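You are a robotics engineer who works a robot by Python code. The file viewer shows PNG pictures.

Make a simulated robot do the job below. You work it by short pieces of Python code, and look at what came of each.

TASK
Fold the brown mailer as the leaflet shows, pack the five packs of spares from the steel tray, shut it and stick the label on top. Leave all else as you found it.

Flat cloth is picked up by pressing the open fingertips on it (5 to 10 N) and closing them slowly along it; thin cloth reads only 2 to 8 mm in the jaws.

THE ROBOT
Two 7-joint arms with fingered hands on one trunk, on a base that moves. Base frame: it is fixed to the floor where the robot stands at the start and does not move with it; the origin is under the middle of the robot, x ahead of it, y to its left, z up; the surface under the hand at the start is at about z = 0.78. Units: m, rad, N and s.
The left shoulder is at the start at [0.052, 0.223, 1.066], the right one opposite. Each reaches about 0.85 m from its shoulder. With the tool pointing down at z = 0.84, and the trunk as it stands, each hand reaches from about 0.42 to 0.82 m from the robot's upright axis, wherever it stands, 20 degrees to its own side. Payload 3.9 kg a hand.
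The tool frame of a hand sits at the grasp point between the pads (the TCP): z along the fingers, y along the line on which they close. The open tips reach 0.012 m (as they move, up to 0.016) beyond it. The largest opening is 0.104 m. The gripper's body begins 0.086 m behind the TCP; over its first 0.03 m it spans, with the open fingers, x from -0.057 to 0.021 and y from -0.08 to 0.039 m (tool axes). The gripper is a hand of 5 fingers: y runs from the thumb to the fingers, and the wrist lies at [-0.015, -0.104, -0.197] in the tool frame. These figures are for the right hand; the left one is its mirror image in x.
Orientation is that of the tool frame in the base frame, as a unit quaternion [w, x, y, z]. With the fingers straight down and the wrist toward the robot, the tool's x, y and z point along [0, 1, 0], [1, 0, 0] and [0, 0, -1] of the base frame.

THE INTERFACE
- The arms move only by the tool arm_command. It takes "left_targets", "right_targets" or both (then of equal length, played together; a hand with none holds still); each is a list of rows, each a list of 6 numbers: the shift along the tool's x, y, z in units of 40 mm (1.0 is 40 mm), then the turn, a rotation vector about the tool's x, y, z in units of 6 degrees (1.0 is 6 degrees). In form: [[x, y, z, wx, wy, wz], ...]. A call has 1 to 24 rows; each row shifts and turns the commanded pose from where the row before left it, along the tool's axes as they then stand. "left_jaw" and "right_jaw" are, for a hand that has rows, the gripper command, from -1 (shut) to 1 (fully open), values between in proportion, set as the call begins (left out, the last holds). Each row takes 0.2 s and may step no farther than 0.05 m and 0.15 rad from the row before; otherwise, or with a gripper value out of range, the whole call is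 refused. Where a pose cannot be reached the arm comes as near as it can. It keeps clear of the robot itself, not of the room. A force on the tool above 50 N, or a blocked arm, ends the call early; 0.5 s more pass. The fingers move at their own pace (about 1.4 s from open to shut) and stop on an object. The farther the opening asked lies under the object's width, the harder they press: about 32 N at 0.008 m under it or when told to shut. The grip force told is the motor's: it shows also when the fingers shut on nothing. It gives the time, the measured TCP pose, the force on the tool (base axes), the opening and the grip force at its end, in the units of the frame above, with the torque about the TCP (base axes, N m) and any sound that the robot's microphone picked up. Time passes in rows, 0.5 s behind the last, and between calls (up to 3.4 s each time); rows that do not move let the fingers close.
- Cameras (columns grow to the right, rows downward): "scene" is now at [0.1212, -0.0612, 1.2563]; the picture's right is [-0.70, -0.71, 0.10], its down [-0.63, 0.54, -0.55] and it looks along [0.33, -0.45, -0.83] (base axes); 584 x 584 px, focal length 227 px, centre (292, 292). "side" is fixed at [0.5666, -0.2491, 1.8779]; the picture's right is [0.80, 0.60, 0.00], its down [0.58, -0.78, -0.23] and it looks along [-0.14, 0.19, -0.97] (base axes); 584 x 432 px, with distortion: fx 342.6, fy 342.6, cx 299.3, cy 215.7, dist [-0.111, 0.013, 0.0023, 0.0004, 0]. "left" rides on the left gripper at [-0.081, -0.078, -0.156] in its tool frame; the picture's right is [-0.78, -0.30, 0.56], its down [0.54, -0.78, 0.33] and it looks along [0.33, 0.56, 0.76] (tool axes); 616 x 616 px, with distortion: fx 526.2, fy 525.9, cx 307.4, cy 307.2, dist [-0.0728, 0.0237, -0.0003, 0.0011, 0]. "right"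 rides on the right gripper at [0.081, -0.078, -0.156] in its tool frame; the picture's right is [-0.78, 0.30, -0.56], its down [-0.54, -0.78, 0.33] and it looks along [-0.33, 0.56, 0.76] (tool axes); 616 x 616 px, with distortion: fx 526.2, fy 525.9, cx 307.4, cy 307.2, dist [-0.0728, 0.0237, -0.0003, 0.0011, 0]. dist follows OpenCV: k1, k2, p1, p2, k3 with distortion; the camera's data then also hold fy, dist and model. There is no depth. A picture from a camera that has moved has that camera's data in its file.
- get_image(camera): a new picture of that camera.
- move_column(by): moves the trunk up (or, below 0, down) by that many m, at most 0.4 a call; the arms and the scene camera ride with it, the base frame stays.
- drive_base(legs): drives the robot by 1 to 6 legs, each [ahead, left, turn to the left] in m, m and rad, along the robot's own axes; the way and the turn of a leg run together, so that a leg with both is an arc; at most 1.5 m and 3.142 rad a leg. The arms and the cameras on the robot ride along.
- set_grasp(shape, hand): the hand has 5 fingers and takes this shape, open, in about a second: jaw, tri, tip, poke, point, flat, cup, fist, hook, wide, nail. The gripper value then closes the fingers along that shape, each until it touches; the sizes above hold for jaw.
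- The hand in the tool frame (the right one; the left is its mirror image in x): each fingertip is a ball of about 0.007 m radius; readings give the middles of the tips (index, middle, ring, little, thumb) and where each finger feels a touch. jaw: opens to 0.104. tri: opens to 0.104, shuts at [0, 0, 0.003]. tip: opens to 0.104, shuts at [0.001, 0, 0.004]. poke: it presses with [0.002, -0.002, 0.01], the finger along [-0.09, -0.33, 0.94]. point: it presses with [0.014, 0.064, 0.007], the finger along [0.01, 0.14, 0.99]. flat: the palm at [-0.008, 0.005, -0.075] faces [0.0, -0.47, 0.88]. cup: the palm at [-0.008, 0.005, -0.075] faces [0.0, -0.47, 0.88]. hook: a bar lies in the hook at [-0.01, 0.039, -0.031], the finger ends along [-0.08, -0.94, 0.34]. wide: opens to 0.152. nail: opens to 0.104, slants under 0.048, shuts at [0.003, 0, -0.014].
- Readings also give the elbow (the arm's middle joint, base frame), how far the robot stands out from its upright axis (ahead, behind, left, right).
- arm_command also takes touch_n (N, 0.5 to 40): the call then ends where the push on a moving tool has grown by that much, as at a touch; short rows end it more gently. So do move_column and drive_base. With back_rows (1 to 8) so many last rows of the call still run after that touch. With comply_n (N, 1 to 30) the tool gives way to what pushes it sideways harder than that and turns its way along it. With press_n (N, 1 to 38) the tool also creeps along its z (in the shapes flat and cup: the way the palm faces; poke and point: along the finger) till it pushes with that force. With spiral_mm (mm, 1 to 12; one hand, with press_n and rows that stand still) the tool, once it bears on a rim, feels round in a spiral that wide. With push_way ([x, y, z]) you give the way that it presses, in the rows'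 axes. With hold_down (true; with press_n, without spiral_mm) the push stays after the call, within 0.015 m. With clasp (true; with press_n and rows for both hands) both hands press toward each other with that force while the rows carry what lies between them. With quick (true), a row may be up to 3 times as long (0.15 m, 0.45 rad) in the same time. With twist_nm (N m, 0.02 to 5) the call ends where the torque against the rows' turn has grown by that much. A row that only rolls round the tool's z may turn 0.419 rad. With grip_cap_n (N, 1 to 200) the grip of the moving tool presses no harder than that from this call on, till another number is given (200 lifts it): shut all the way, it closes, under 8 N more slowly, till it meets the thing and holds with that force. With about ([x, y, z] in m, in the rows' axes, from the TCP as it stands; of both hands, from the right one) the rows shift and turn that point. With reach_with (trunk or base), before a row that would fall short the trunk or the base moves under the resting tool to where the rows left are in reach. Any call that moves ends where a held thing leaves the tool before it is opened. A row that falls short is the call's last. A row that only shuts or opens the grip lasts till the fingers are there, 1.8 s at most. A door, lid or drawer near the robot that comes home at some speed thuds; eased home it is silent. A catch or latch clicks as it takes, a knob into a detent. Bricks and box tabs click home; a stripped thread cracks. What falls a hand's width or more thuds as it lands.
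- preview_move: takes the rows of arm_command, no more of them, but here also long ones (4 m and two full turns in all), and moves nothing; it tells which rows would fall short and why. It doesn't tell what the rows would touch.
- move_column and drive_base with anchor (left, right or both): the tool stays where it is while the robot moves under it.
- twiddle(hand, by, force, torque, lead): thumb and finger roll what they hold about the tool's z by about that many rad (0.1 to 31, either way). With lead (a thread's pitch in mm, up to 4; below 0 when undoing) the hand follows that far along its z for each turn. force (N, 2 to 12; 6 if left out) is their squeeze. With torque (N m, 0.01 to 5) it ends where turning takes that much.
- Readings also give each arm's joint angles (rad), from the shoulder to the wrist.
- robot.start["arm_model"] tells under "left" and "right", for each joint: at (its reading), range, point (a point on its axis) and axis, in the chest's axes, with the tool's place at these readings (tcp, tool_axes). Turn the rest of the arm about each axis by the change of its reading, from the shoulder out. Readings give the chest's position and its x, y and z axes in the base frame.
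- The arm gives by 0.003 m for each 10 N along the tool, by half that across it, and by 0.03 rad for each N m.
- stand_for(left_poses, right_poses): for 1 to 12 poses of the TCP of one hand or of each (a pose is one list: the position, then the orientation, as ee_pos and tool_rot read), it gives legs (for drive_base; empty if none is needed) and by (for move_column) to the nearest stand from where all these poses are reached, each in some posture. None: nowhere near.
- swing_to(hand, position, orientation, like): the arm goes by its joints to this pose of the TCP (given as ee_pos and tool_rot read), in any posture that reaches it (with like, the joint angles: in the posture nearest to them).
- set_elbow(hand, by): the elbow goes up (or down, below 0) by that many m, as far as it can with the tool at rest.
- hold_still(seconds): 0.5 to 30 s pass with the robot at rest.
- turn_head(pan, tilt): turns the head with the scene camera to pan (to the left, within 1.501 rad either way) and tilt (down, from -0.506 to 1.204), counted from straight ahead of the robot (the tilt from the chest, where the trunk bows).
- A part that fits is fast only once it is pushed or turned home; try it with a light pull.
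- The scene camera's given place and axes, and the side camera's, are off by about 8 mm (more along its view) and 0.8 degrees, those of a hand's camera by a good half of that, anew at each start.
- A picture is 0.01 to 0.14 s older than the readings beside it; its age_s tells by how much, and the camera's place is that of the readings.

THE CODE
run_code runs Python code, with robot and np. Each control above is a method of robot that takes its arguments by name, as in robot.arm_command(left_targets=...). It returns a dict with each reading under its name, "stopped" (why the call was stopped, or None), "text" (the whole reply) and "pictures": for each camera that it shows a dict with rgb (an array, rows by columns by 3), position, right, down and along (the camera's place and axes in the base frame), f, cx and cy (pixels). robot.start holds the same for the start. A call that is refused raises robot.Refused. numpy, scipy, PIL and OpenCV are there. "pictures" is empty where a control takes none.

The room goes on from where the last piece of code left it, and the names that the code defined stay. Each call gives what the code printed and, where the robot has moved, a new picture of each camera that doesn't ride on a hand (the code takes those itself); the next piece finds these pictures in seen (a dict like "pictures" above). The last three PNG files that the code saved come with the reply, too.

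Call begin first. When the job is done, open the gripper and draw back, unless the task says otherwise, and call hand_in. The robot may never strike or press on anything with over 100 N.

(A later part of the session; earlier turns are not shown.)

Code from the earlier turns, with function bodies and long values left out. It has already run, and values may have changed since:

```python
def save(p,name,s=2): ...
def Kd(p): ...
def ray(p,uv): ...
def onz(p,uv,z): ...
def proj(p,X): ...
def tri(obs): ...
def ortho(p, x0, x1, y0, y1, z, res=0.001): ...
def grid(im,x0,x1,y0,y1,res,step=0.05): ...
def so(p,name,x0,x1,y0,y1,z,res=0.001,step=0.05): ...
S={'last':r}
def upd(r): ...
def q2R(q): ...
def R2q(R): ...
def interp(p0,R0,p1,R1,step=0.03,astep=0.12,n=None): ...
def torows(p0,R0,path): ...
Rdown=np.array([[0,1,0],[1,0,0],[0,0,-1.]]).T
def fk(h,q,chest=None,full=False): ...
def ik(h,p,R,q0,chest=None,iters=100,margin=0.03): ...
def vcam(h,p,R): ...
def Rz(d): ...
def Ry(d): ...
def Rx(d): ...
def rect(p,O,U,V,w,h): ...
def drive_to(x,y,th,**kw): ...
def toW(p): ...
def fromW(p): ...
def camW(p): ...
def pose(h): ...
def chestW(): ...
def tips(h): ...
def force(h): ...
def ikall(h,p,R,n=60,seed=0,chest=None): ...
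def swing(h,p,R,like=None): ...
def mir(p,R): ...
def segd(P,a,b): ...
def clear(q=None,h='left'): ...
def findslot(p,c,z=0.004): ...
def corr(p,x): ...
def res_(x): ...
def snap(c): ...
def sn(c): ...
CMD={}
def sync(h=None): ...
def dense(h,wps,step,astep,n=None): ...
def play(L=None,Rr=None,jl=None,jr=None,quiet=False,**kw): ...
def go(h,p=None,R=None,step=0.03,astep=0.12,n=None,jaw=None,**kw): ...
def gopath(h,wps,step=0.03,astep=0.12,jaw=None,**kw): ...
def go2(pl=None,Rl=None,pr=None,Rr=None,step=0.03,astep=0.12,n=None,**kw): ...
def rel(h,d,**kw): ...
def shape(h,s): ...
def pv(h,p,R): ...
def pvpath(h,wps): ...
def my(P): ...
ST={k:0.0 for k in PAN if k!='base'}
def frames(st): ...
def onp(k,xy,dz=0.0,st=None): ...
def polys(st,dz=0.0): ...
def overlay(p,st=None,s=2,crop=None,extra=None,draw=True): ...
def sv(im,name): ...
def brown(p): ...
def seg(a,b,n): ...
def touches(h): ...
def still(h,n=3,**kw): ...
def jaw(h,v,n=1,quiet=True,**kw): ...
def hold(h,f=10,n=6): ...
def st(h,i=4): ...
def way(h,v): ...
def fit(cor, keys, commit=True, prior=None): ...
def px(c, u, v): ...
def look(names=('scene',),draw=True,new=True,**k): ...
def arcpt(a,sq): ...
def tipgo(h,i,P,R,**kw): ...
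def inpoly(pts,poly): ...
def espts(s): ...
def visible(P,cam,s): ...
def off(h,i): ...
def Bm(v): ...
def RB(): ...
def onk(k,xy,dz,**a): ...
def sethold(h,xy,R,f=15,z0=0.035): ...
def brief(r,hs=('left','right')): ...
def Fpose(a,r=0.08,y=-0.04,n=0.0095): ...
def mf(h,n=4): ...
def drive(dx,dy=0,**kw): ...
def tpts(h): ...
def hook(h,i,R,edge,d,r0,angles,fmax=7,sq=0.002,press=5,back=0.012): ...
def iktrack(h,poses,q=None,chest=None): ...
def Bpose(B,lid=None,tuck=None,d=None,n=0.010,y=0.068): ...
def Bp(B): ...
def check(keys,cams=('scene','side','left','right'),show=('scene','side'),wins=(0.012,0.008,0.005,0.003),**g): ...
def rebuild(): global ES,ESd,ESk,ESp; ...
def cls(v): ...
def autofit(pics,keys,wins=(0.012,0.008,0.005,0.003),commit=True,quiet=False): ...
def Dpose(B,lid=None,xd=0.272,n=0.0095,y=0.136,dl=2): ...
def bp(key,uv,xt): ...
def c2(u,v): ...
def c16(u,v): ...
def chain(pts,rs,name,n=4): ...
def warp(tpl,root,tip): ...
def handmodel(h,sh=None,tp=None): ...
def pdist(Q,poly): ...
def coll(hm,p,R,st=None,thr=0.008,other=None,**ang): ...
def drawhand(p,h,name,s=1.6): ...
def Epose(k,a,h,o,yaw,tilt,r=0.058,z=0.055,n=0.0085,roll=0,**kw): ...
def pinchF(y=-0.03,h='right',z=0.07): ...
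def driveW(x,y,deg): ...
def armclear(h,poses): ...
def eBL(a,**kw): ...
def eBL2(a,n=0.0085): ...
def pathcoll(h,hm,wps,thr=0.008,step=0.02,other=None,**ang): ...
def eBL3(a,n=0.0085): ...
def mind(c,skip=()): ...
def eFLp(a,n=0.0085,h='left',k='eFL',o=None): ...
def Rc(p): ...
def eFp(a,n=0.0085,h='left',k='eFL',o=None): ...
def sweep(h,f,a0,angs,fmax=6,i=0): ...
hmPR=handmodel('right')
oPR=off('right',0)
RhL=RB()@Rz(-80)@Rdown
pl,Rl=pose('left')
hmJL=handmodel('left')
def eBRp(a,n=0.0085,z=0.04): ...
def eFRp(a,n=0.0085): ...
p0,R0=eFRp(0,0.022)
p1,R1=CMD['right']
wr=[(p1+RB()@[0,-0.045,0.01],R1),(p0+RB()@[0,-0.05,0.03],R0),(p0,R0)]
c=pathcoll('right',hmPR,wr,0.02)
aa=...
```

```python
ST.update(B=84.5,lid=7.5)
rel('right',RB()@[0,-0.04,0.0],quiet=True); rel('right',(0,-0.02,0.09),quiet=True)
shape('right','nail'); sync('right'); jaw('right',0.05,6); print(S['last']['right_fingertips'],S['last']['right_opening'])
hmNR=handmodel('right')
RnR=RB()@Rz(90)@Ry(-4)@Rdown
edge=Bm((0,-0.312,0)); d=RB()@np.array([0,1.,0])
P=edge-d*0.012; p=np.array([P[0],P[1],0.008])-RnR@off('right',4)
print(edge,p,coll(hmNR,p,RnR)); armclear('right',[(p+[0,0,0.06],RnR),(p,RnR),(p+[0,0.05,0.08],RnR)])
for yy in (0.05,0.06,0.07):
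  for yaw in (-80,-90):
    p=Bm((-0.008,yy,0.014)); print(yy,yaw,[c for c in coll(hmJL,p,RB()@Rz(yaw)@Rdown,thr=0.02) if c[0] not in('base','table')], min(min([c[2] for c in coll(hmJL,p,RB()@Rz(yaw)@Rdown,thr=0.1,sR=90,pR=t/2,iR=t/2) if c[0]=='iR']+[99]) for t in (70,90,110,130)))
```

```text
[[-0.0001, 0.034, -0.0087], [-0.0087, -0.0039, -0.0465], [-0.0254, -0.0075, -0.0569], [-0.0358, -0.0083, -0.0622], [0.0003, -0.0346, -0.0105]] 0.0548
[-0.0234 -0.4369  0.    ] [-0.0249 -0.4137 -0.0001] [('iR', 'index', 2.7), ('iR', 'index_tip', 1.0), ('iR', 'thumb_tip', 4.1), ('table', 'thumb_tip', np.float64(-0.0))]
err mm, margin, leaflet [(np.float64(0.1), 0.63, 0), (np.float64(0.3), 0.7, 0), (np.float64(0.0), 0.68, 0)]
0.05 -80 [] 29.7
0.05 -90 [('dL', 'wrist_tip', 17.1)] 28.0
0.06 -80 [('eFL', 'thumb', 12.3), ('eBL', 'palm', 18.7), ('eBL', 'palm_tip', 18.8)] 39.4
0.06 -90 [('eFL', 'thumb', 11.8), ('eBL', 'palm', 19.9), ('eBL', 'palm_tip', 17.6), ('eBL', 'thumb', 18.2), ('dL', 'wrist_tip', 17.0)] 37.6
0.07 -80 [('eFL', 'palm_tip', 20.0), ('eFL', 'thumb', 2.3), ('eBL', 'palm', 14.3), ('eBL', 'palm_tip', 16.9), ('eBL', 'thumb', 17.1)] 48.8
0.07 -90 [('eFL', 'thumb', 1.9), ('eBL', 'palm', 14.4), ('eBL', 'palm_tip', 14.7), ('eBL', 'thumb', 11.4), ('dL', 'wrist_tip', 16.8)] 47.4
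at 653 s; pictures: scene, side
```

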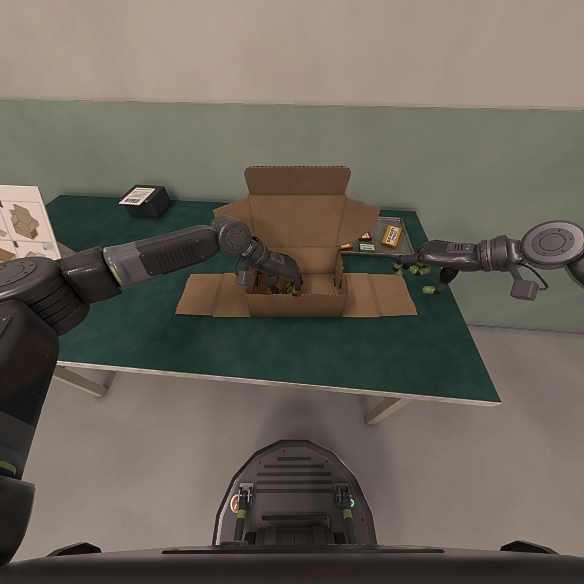

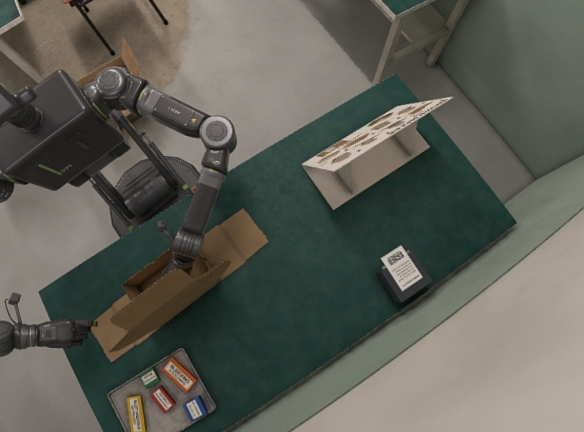

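```python
sync('left'); rel('left',(0,0,0.015),step=0.005,quiet=True)
sethold('left',(-0.008,0.052),RhL,16,z0=0.028)
check(['x','y','yaw'],show=('scene',))
edge=Bm((0,-0.312,0)); d=RB()@np.array([0,1.,0])
P=edge-d*0.012; tipgo('right',4,(P[0],P[1],0.05),RnR,quiet=True)
aa=hook('right',4,RnR,edge,d,0.0955,(10,20,35,50))
look(['scene','right'])
```

```text
t=656.3 STOP:stopped in row 4 (left hand): the force on the tool changed by as much as was asked; the c | left p=[-0.0612 -0.0724  0.0155] F=[-0.  -0.9  0.4] op=0.0171 g=0.1 el=[-0.29  0.25  0.24]
t=657.5 | left p=[-0.0593 -0.074   0.0157] F=[-1.2  1.7 16.1] op=0.0178 g=0.1 el=[-0.29  0.24  0.24]
{'x': -0.0469, 'y': -0.1264, 'yaw': 4.6} {} [[-0.1, 0.0, -0.9], [0.1, 0.4, 0.0], [-1.0, 0.2, -0.4], [0.9, -0.7, 0.3]]
t=662.1 STOP:stopped in row 8 (right hand): the force on the tool changed by as much as was asked; the  | right p=[-0.0234 -0.4141  0.0011] F=[-0.3 -0.9  0.4] op=0.0547 g=0.0 el=[-0.29 -0.61  0.23]
right tcp [-0.0243 -0.4142  0.0002] tip [-0.02   -0.4503  0.0074] F [ 0.2 -1.   5.5] right_touch: [-, -, -, -, [-0.0039, -0.0308, -0.0002]] | other F [ 0.3  1.2 17. ]
  along 0.6  Fz 5.9  tip-edge -0.0122 z 0.0088
  along 2.3  Fz 5.9  tip-edge -0.0105 z 0.0086
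  along 2.9  Fz 7.3  tip-edge -0.0066 z 0.0092
  along 2.7  Fz 5.8  tip-edge -0.0075 z 0.0098
  along 4.1  Fz 5.9  tip-edge -0.0064 z 0.0098
  along 6.7  Fz 5.8  tip-edge -0.0057 z 0.0095
  along 8.3  Fz 7.7  tip-edge -0.0052 z 0.0092
10 right tcp [-0.0258 -0.3997  0.0156] tip [-0.023  -0.4356  0.0227] F [0.3 1.  0.4] None | other F [ 2.4 -0.  17.1]
lost
at 670 s; pictures: scene, side, scene_o.png, right_o.png
```

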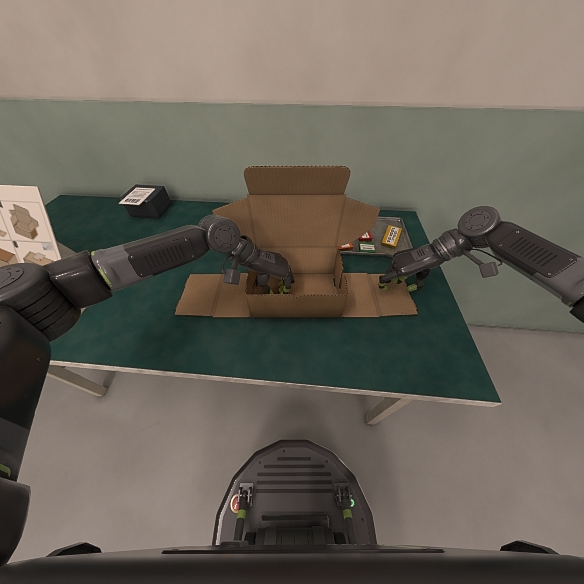

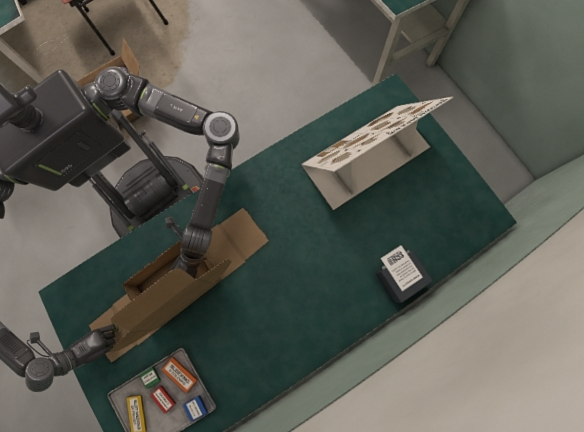

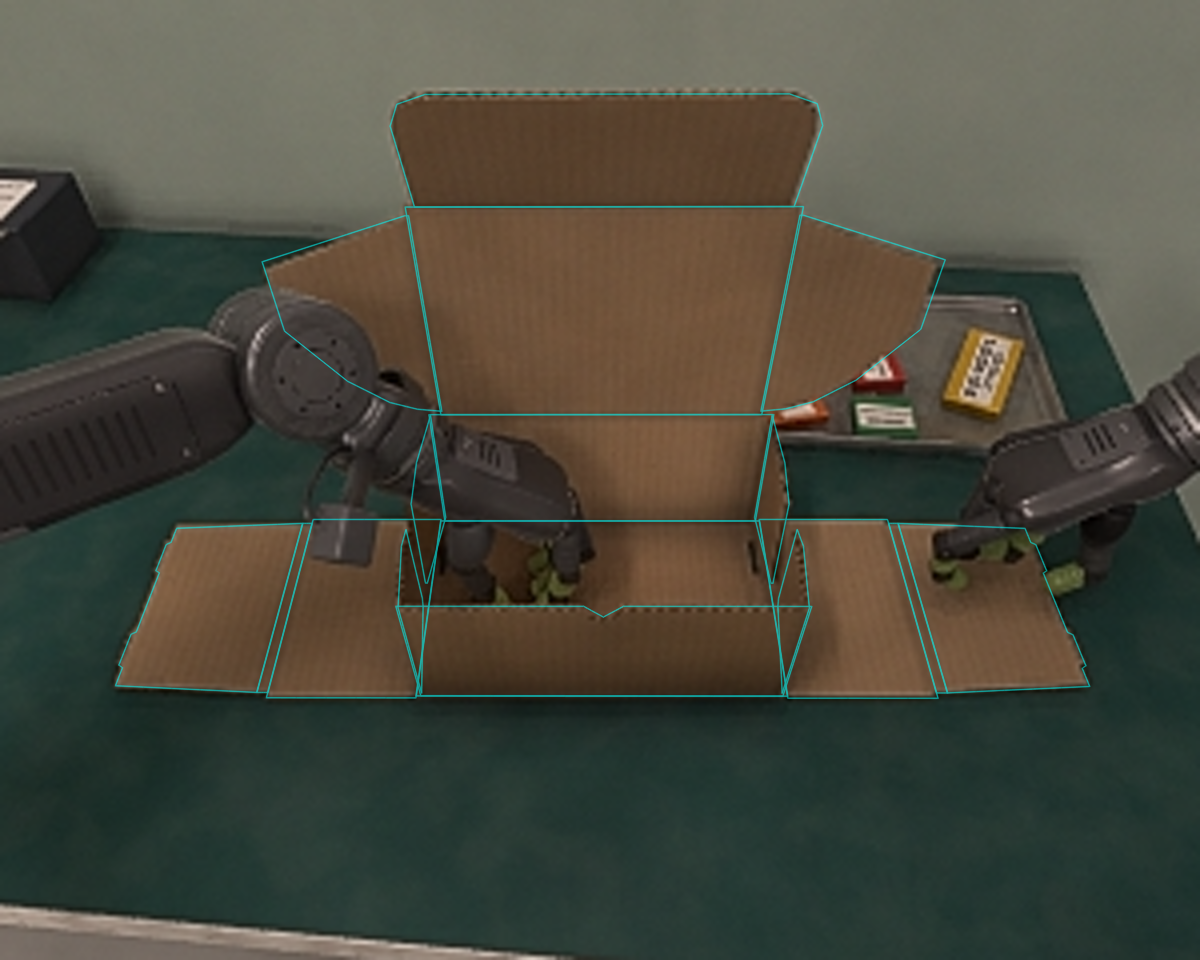

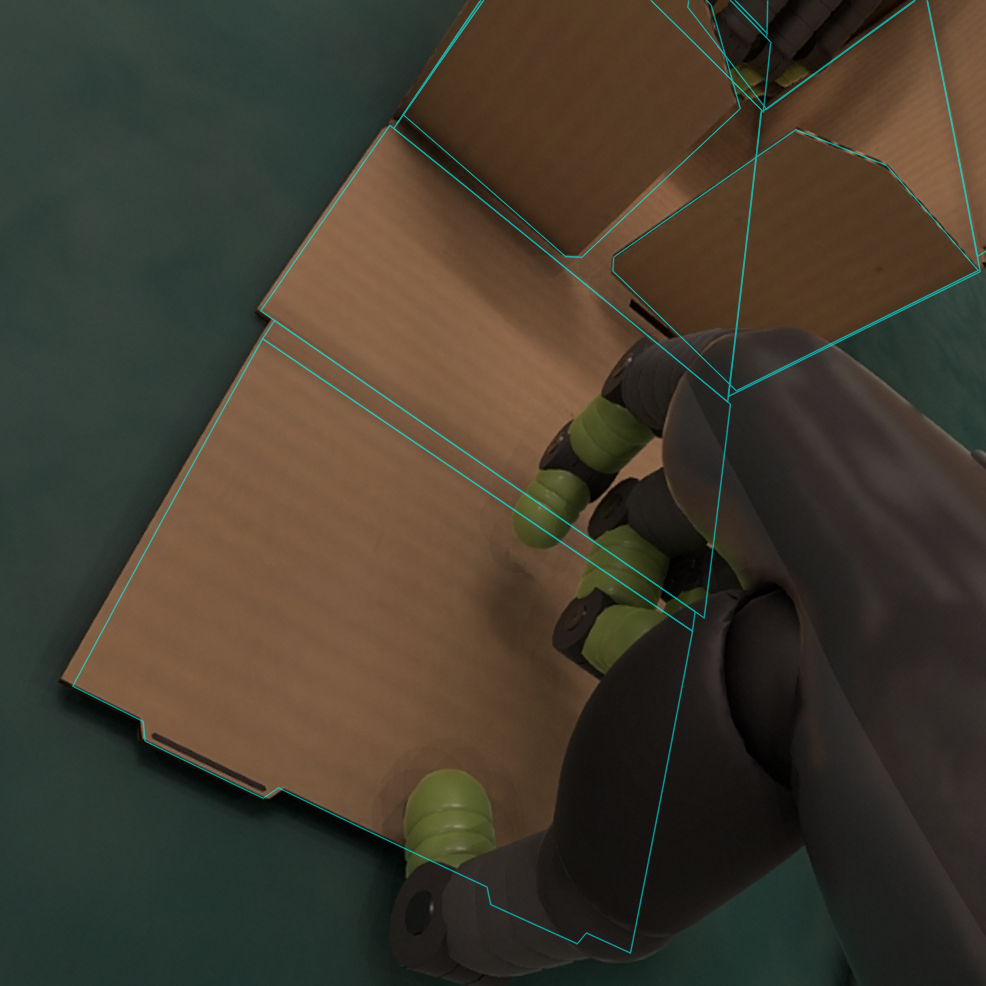

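```python
rel('right',RB()@[0,-0.015,0.01],quiet=True)
check(['x','y','yaw','sR','iR'],show=('right',))
print(onp('iR',(0,-0.312)), Bm((0,-0.312,0)))
for h_ in ('right',): 
    so(S['right'],'o1.png',-0.12,0.08,-0.48,-0.3,0.003,res=0.00025,step=0.02)
```

```text
{'x': -0.0475, 'y': -0.1249, 'yaw': 4.8, 'sR': 0.9, 'iR': -1.1} {'sR': 52, 'iR': 54} [[0.2, -0.3, -0.8], [0.4, 0.2, 0.1], [-0.2, 0.3, -0.5], [-0.4, -0.2, -0.1]]
[-0.0214 -0.4358  0.0029] [-0.0214 -0.4358  0.    ]
at 671 s; pictures: scene, side, right_o.png, o1.png
```

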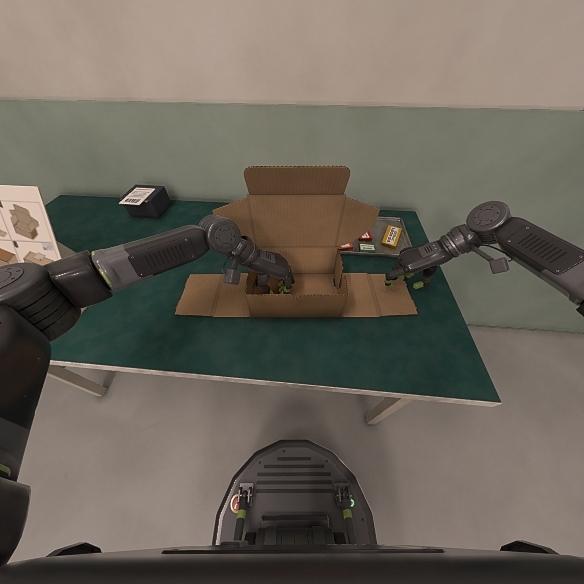

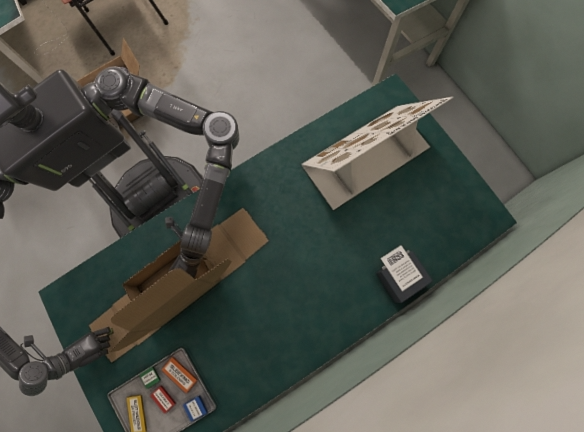

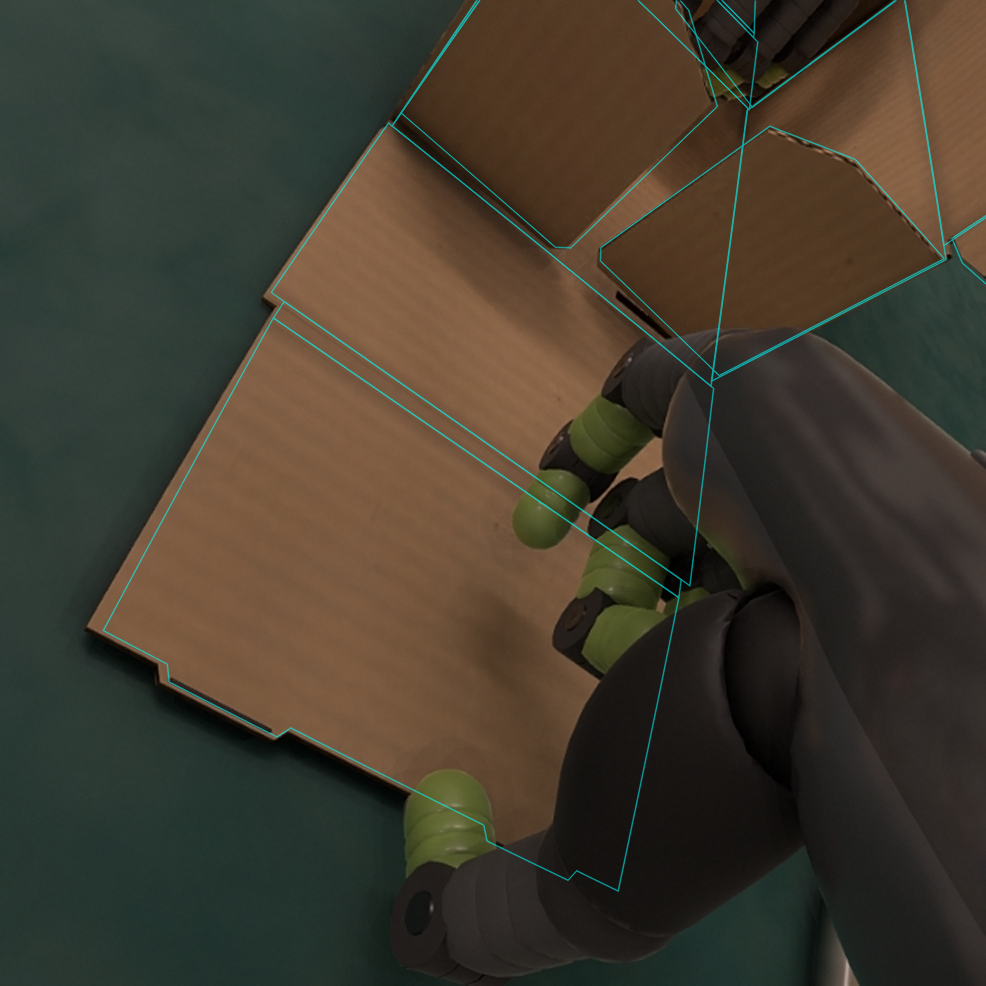

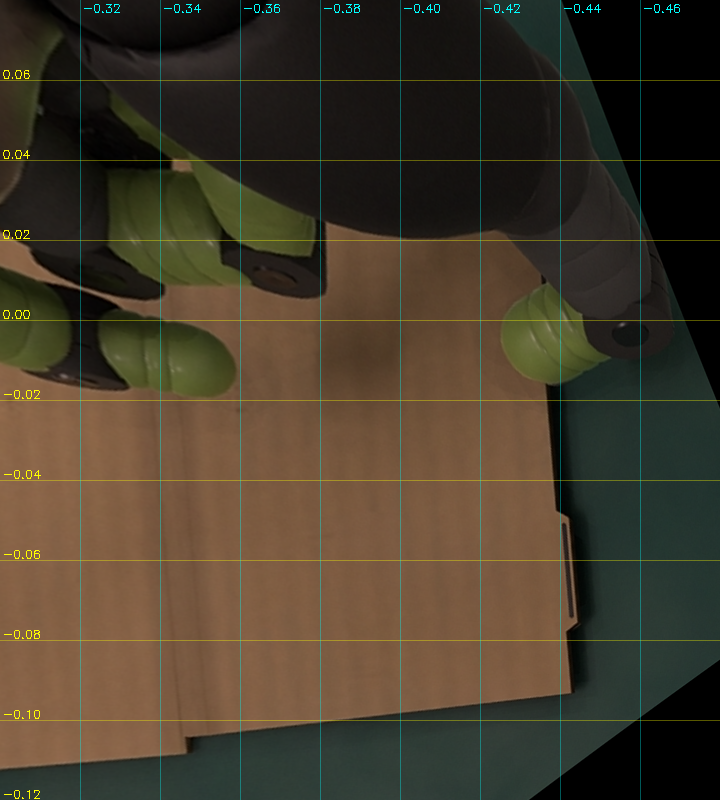

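```python
def hook0(h,i,R,edge,d,fmax=7,press=5,back=0.012):
    d=np.array(d,float); P=np.array(edge,float)-d*back
    tipgo(h,i,(P[0],P[1],0.022),R,quiet=True)
    tipgo(h,i,(P[0],P[1],0.002),R,step=0.002,touch_n=2.5,quiet=True)
    still(h,4,press_n=press,quiet=True); st(h,i)
    for k in range(14):
        rel(h,d*0.002,quiet=True); F=force(h); print('  along %.1f  Fz %.1f  tip-edge %.4f z %.4f'%(-F@d,F[2],(tips(h)[i]-edge)@d,tips(h)[i][2]),touches(h))
        if -F@d>fmax: return True
        if (tips(h)[i]-edge)@d>0.005: return False
edge=Bm((0,-0.312,0)); d=RB()@np.array([0,1.,0])
ok=hook0('right',4,RnR,edge,d,fmax=6,press=4)
if ok:
    for k in range(5):
        rel('right',(0,0,0.002),quiet=True); st('right',4)
        if tpts('right')[4] is None: break
    look(['right'])
```

```text
t=674.1 STOP:stopped in row 9 (right hand): the force on the tool changed by as much as was asked; the  | right p=[-0.0226 -0.4107  0.0013] F=[ 0.5 -0.5  1.9] op=0.0543 g=0.1 el=[-0.29 -0.61  0.23]
right tcp [-0.0222 -0.4117  0.0019] tip [-0.0193 -0.4476  0.0089] F [ 0.  -0.4  6.4] right_touch: [-, -, -, -, [-0.0035, -0.0319, -0.0009]] | other F [-0.5  1.  16. ]
  along 1.6  Fz 4.2  tip-edge -0.0103 z 0.0092 right_touch: [-, -, -, -, [-0.0027, -0.0333, -0.0009]]
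  along 2.1  Fz 4.2  tip-edge -0.0069 z 0.0091 right_touch: [-, -, -, -, [-0.0034, -0.0324, -0.0006]]
  along 3.1  Fz 5.4  tip-edge -0.0069 z 0.0088 right_touch: [-, -, -, -, [-0.0024, -0.0327, -0.0015]]
  along 4.6  Fz 5.5  tip-edge -0.0060 z 0.0095 right_touch: [-, -, -, -, [-0.0009, -0.0323, -0.0019]]
  along 8.6  Fz 6.8  tip-edge -0.0066 z 0.0083 right_touch: [-, -, -, -, [0.0002, -0.0334, -0.0035]]
right tcp [-0.0226 -0.4053  0.0019] tip [-0.0199 -0.4417  0.0093] F [-1.  -7.4  1.8] right_touch: [-, -, -, -, [-0.0011, -0.0327, -0.0012]] | other F [ 0.2  1.8 15.1]
right tcp [-0.0236 -0.4059  0.0022] tip [-0.0198 -0.4422  0.009 ] F [ 1.2 -8.6 -0.1] right_touch: [-, -, -, -, [-0.0039, -0.0333, -0.0014]] | other F [ 0.8  0.9 14.6]
right tcp [-0.0239 -0.4065  0.0047] tip [-0.0201 -0.4428  0.0115] F [ 0.7 -8.3 -0.4] right_touch: [-, -, -, -, [-0.0031, -0.0332, -0.002]] | other F [-0.3  1.6 17.1]
right tcp [-0.0218 -0.4053  0.0067] tip [-0.0191 -0.4416  0.0145] F [ 0.6 -9.5  1.1] right_touch: [-, -, -, -, [-0.0029, -0.0326, -0.0019]] | other F [ 1.1  2.4 15.6]
right tcp [-0.0225 -0.4052  0.0073] tip [-0.0194 -0.441   0.0151] F [ 1.3 -7.8 -0.1] right_touch: [-, -, -, -, [-0.0022, -0.0322, -0.002]] | other F [ 0.2  2.1 17. ]
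at 682 s; pictures: scene, side, right_o.png
```

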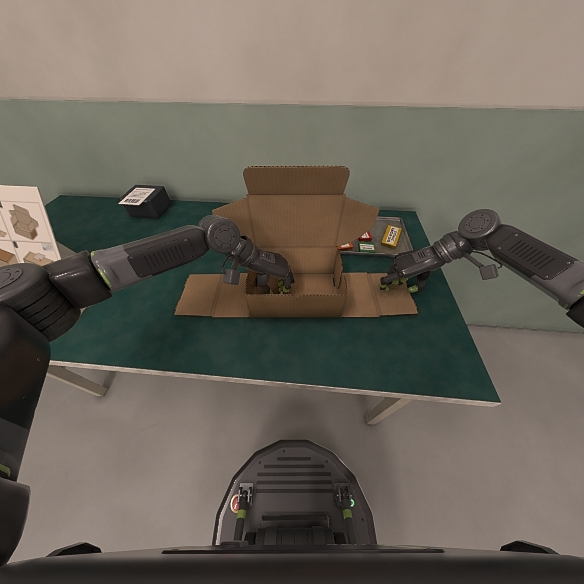

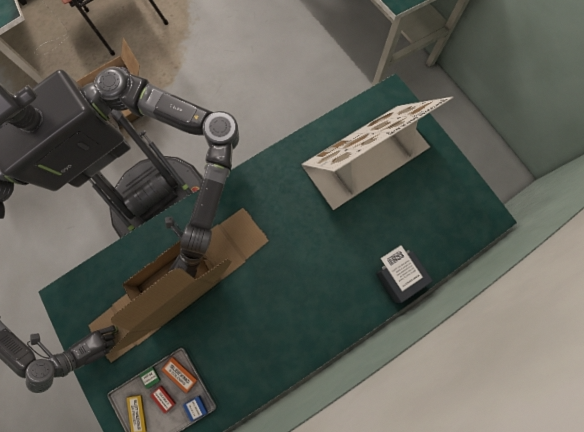

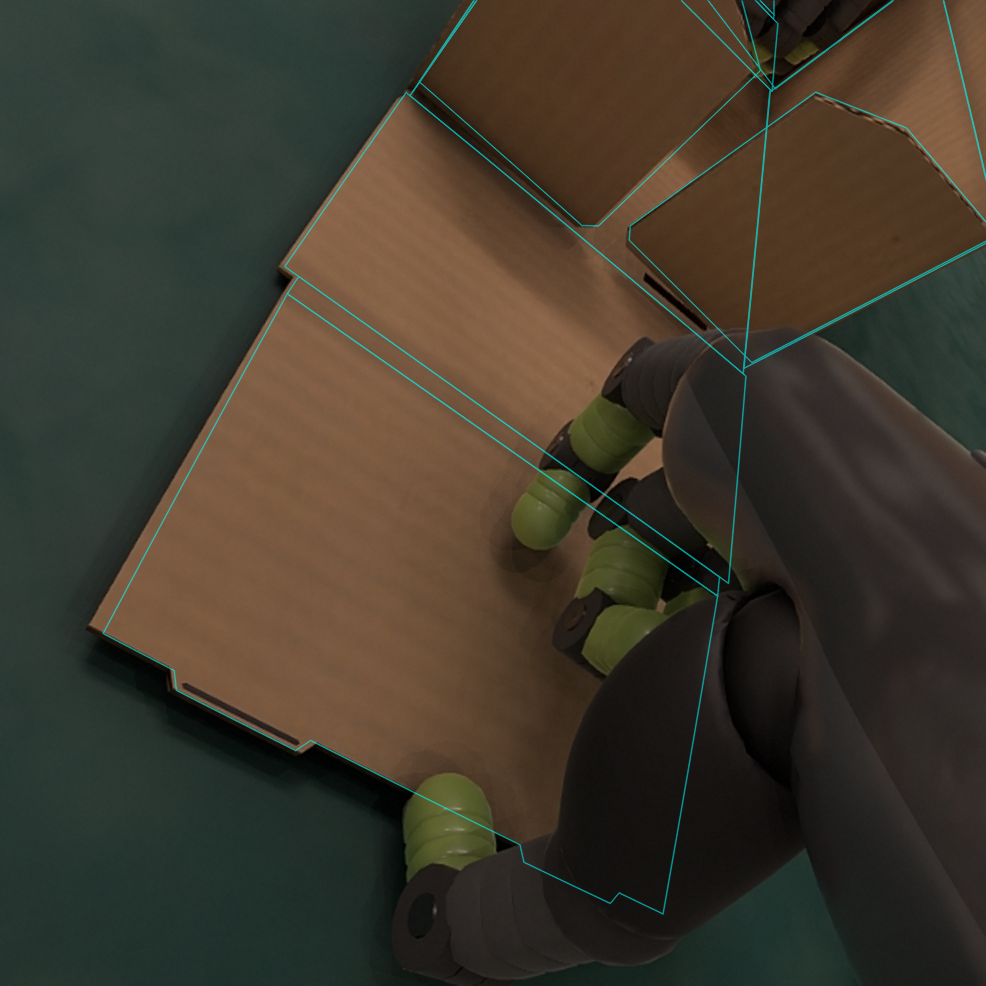

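```python
def liftservo(h,i,d,r0,zgoal,ft=6,dz=0.004,z0=0.0088):
    while True:
        z=tips(h)[i][2]-z0
        if z>zgoal: return True
        s=min(max(z,0)/r0,0.95); cs=np.sqrt(1-s*s); u=d*cs-np.array([0,0,s]); t=d*s+np.array([0,0,cs])
        f=-force(h)@u
        rel(h,t*dz+u*np.clip((ft-f)*0.0004,-0.001,0.0015),quiet=True)
        print('z %.4f f %.1f ft %.1f'%(z,f,-force(h)@t),tpts(h)[i],[k for k in range(5) if tpts(h)[k] is not None])
        if tpts(h)[i] is None: print('lost'); return False
ok=liftservo('right',4,d,0.097,0.03)
check(['sR','iR'],show=('right','scene'),sR=2,iR=18)
```

```text
z 0.0063 f 7.9 ft 0.4 [-0.0028 -0.0316 -0.0023] [4]
z 0.0111 f 8.1 ft 0.4 [-0.0031 -0.031  -0.0017] [4]
z 0.0154 f 6.3 ft 1.1 [-0.0033 -0.0323 -0.0018] [4]
z 0.0186 f 6.5 ft 1.0 [-0.0043 -0.0323 -0.0011] [4]
z 0.0246 f 5.1 ft 0.2 [-0.0026 -0.0305 -0.0009] [4]
z 0.0284 f 6.2 ft -0.0 [-0.0032 -0.032  -0.0008] [4]
{'sR': 0.2, 'iR': 19.2} {'sR': 53, 'iR': 45} [[0.2, 0.3, -0.9], [0.3, 0.1, 0.1], [-1.6, 0.0, -0.6], [-0.2, 0.2, 0.3]]
at 686 s; pictures: scene, side, right_o.png, scene_o.png
```

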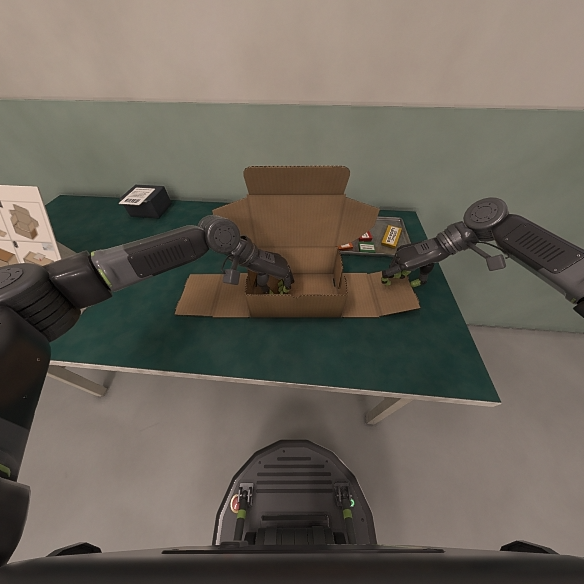

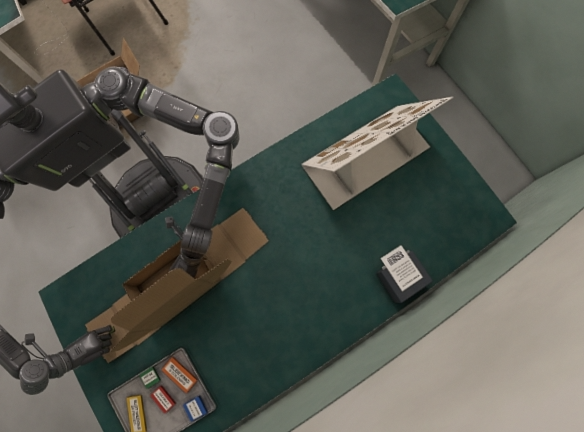

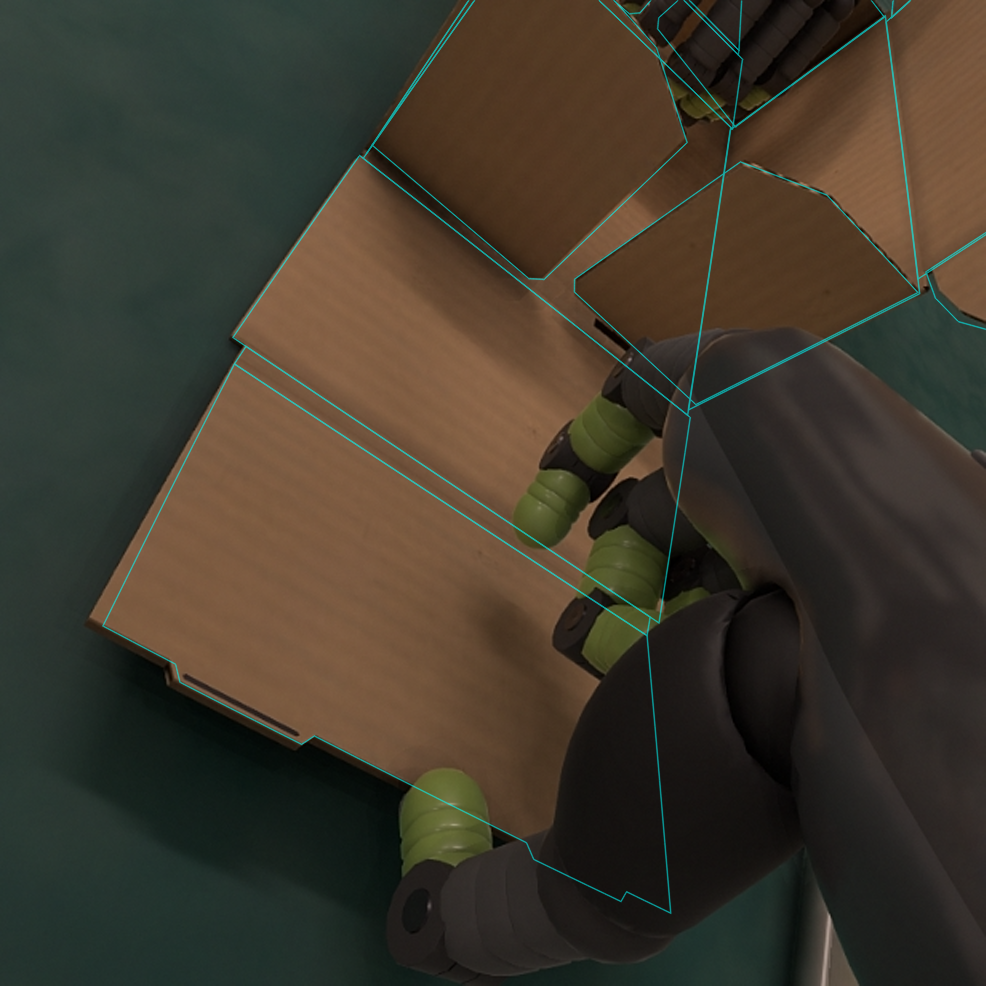

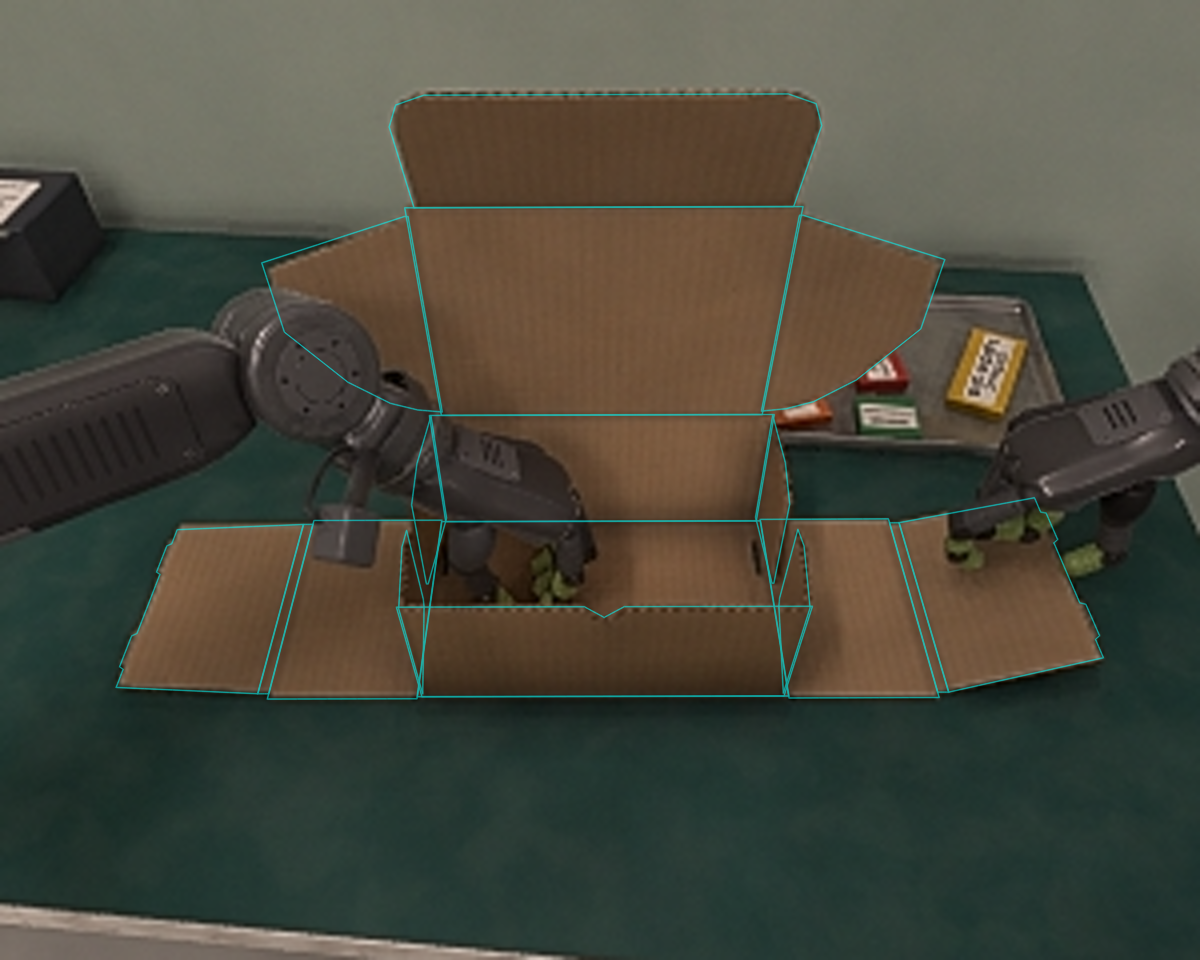

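```python
ok=liftservo('right',4,d,0.097,0.080,ft=5.5,dz=0.006)
check(['sR','pR','iR'],show=('right','scene'),sR=0,pR=28,iR=28)
```

```text
z 0.0308 f 5.1 ft 0.0 [-0.0029 -0.0322 -0.0001] [4]
z 0.0366 f 5.4 ft 0.4 [-0.003  -0.0332  0.0005] [4]
z 0.0431 f 5.1 ft 0.3 [-0.0031 -0.0334 -0.0006] [4]
z 0.0472 f 5.9 ft 1.1 [-0.0039 -0.0325 -0.0001] [4]
z 0.0533 f 6.2 ft 0.6 [-0.003  -0.0306 -0.0011] [4]
z 0.0599 f 4.7 ft 1.1 [-0.0033 -0.0324 -0.0008] [4]
z 0.0644 f 5.0 ft 0.8 [-0.0039 -0.0325 -0.0007] [4]
z 0.0674 f 4.8 ft 0.8 [-0.0042 -0.032  -0.0008] [4]
z 0.0726 f 5.0 ft 0.4 [-0.0029 -0.0314 -0.0009] [4]
z 0.0772 f 5.7 ft 1.1 [-0.0037 -0.0329  0.0001] [4]
z 0.0789 f 4.3 ft 0.8 [-0.0037 -0.0317 -0.0019] [4]
{'sR': -3.2, 'pR': 39.9, 'iR': 21.8} {'sR': 67, 'pR': 18, 'iR': 45} [[0.6, 0.6, -1.1], [0.1, 0.1, 0.1], [-1.4, 0.3, -0.6], [-1.3, -0.4, -0.2]]
at 694 s; pictures: scene, side, right_o.png, scene_o.png
```

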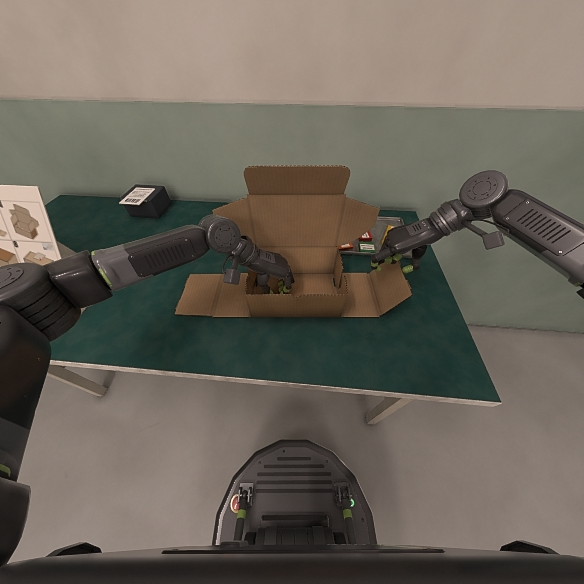

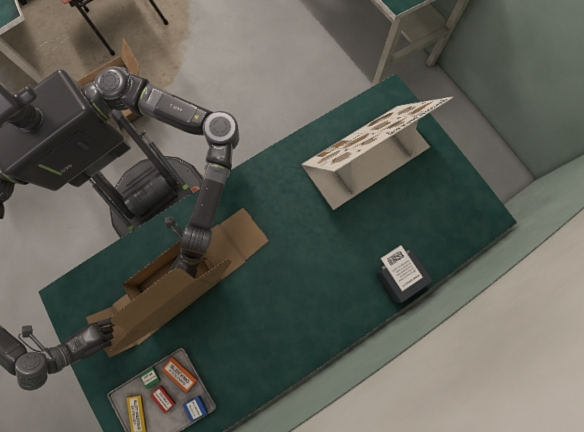

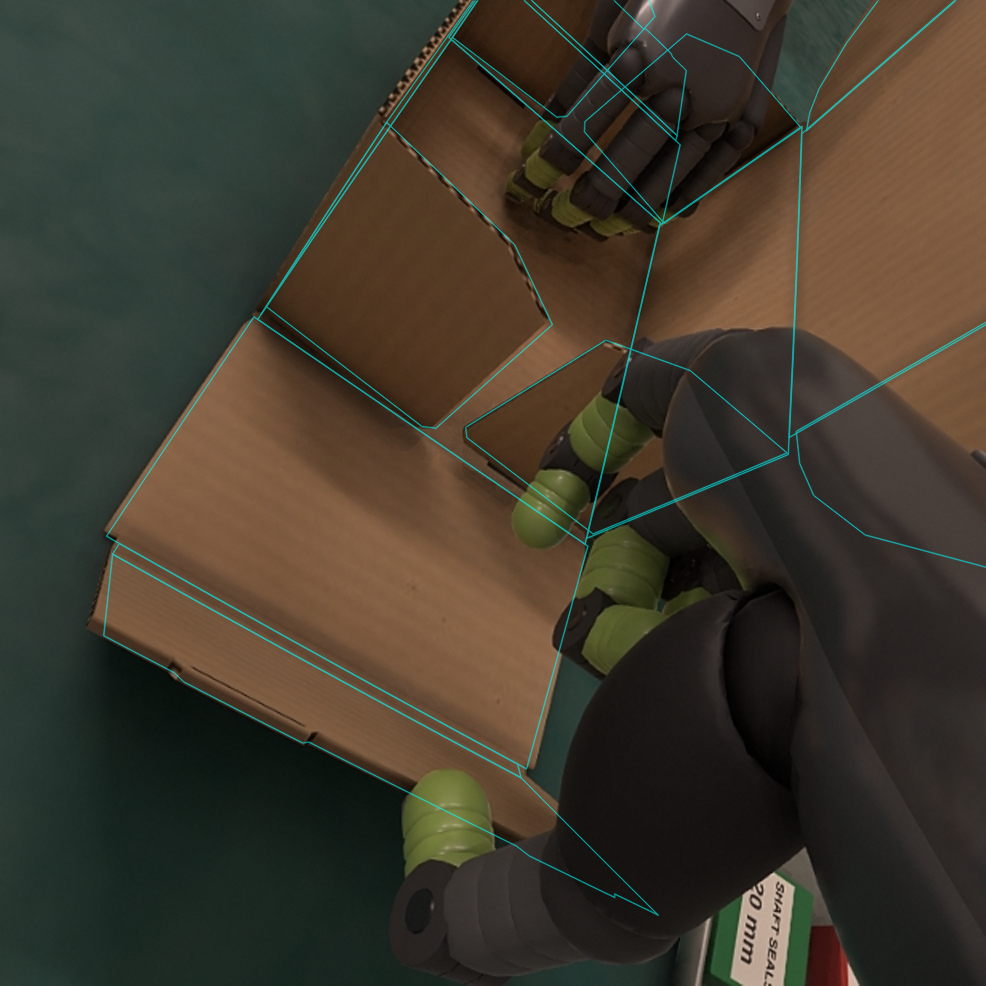

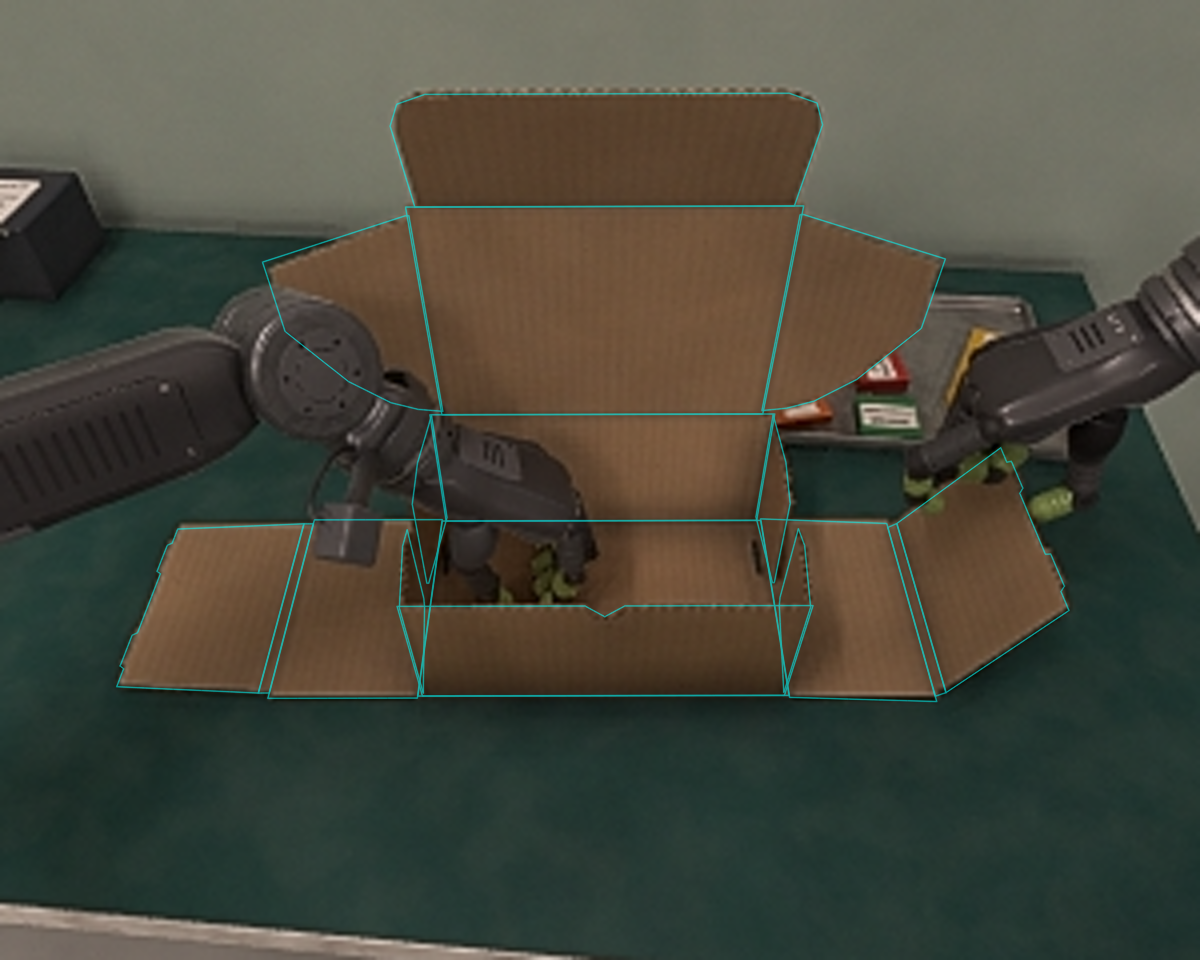

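```python
def easeback(h,i,d,r0,z0=0.0088,ft=4):
    for k in range(30):
        z=tips(h)[i][2]-z0
        s=min(max(z,0)/r0,0.95); cs=np.sqrt(1-s*s); u=d*cs-np.array([0,0,s]); t=d*s+np.array([0,0,cs])
        f=-force(h)@u
        rel(h,-t*0.007+u*np.clip((ft-f)*0.0004,-0.001,0.001),quiet=True)
        if tpts(h)[i] is None or z<0.04: break
    print('z',z)
    rel(h,-u*0.012,step=0.003,quiet=True)
easeback('right',4,d,0.097)
rel('right',-d*0.03+[0,0,0.05],quiet=True)
ST.update(sR=0)
check(['x','y','yaw','sR','pR','iR'],show=('right','scene'),sR=0,pR=10,iR=10)
```

```text
z 0.060342013845110065
{'x': -0.048, 'y': -0.1251, 'yaw': 4.9, 'sR': -0.8, 'pR': 14.6, 'iR': 11.4} {'sR': 48, 'pR': 9, 'iR': 68} [[0.6, 0.2, -0.2], [0.8, 0.2, -0.1], [-0.6, 0.3, -0.4], [-0.8, -0.7, -0.9]]
at 701 s; pictures: scene, side, right_o.png, scene_o.png
```

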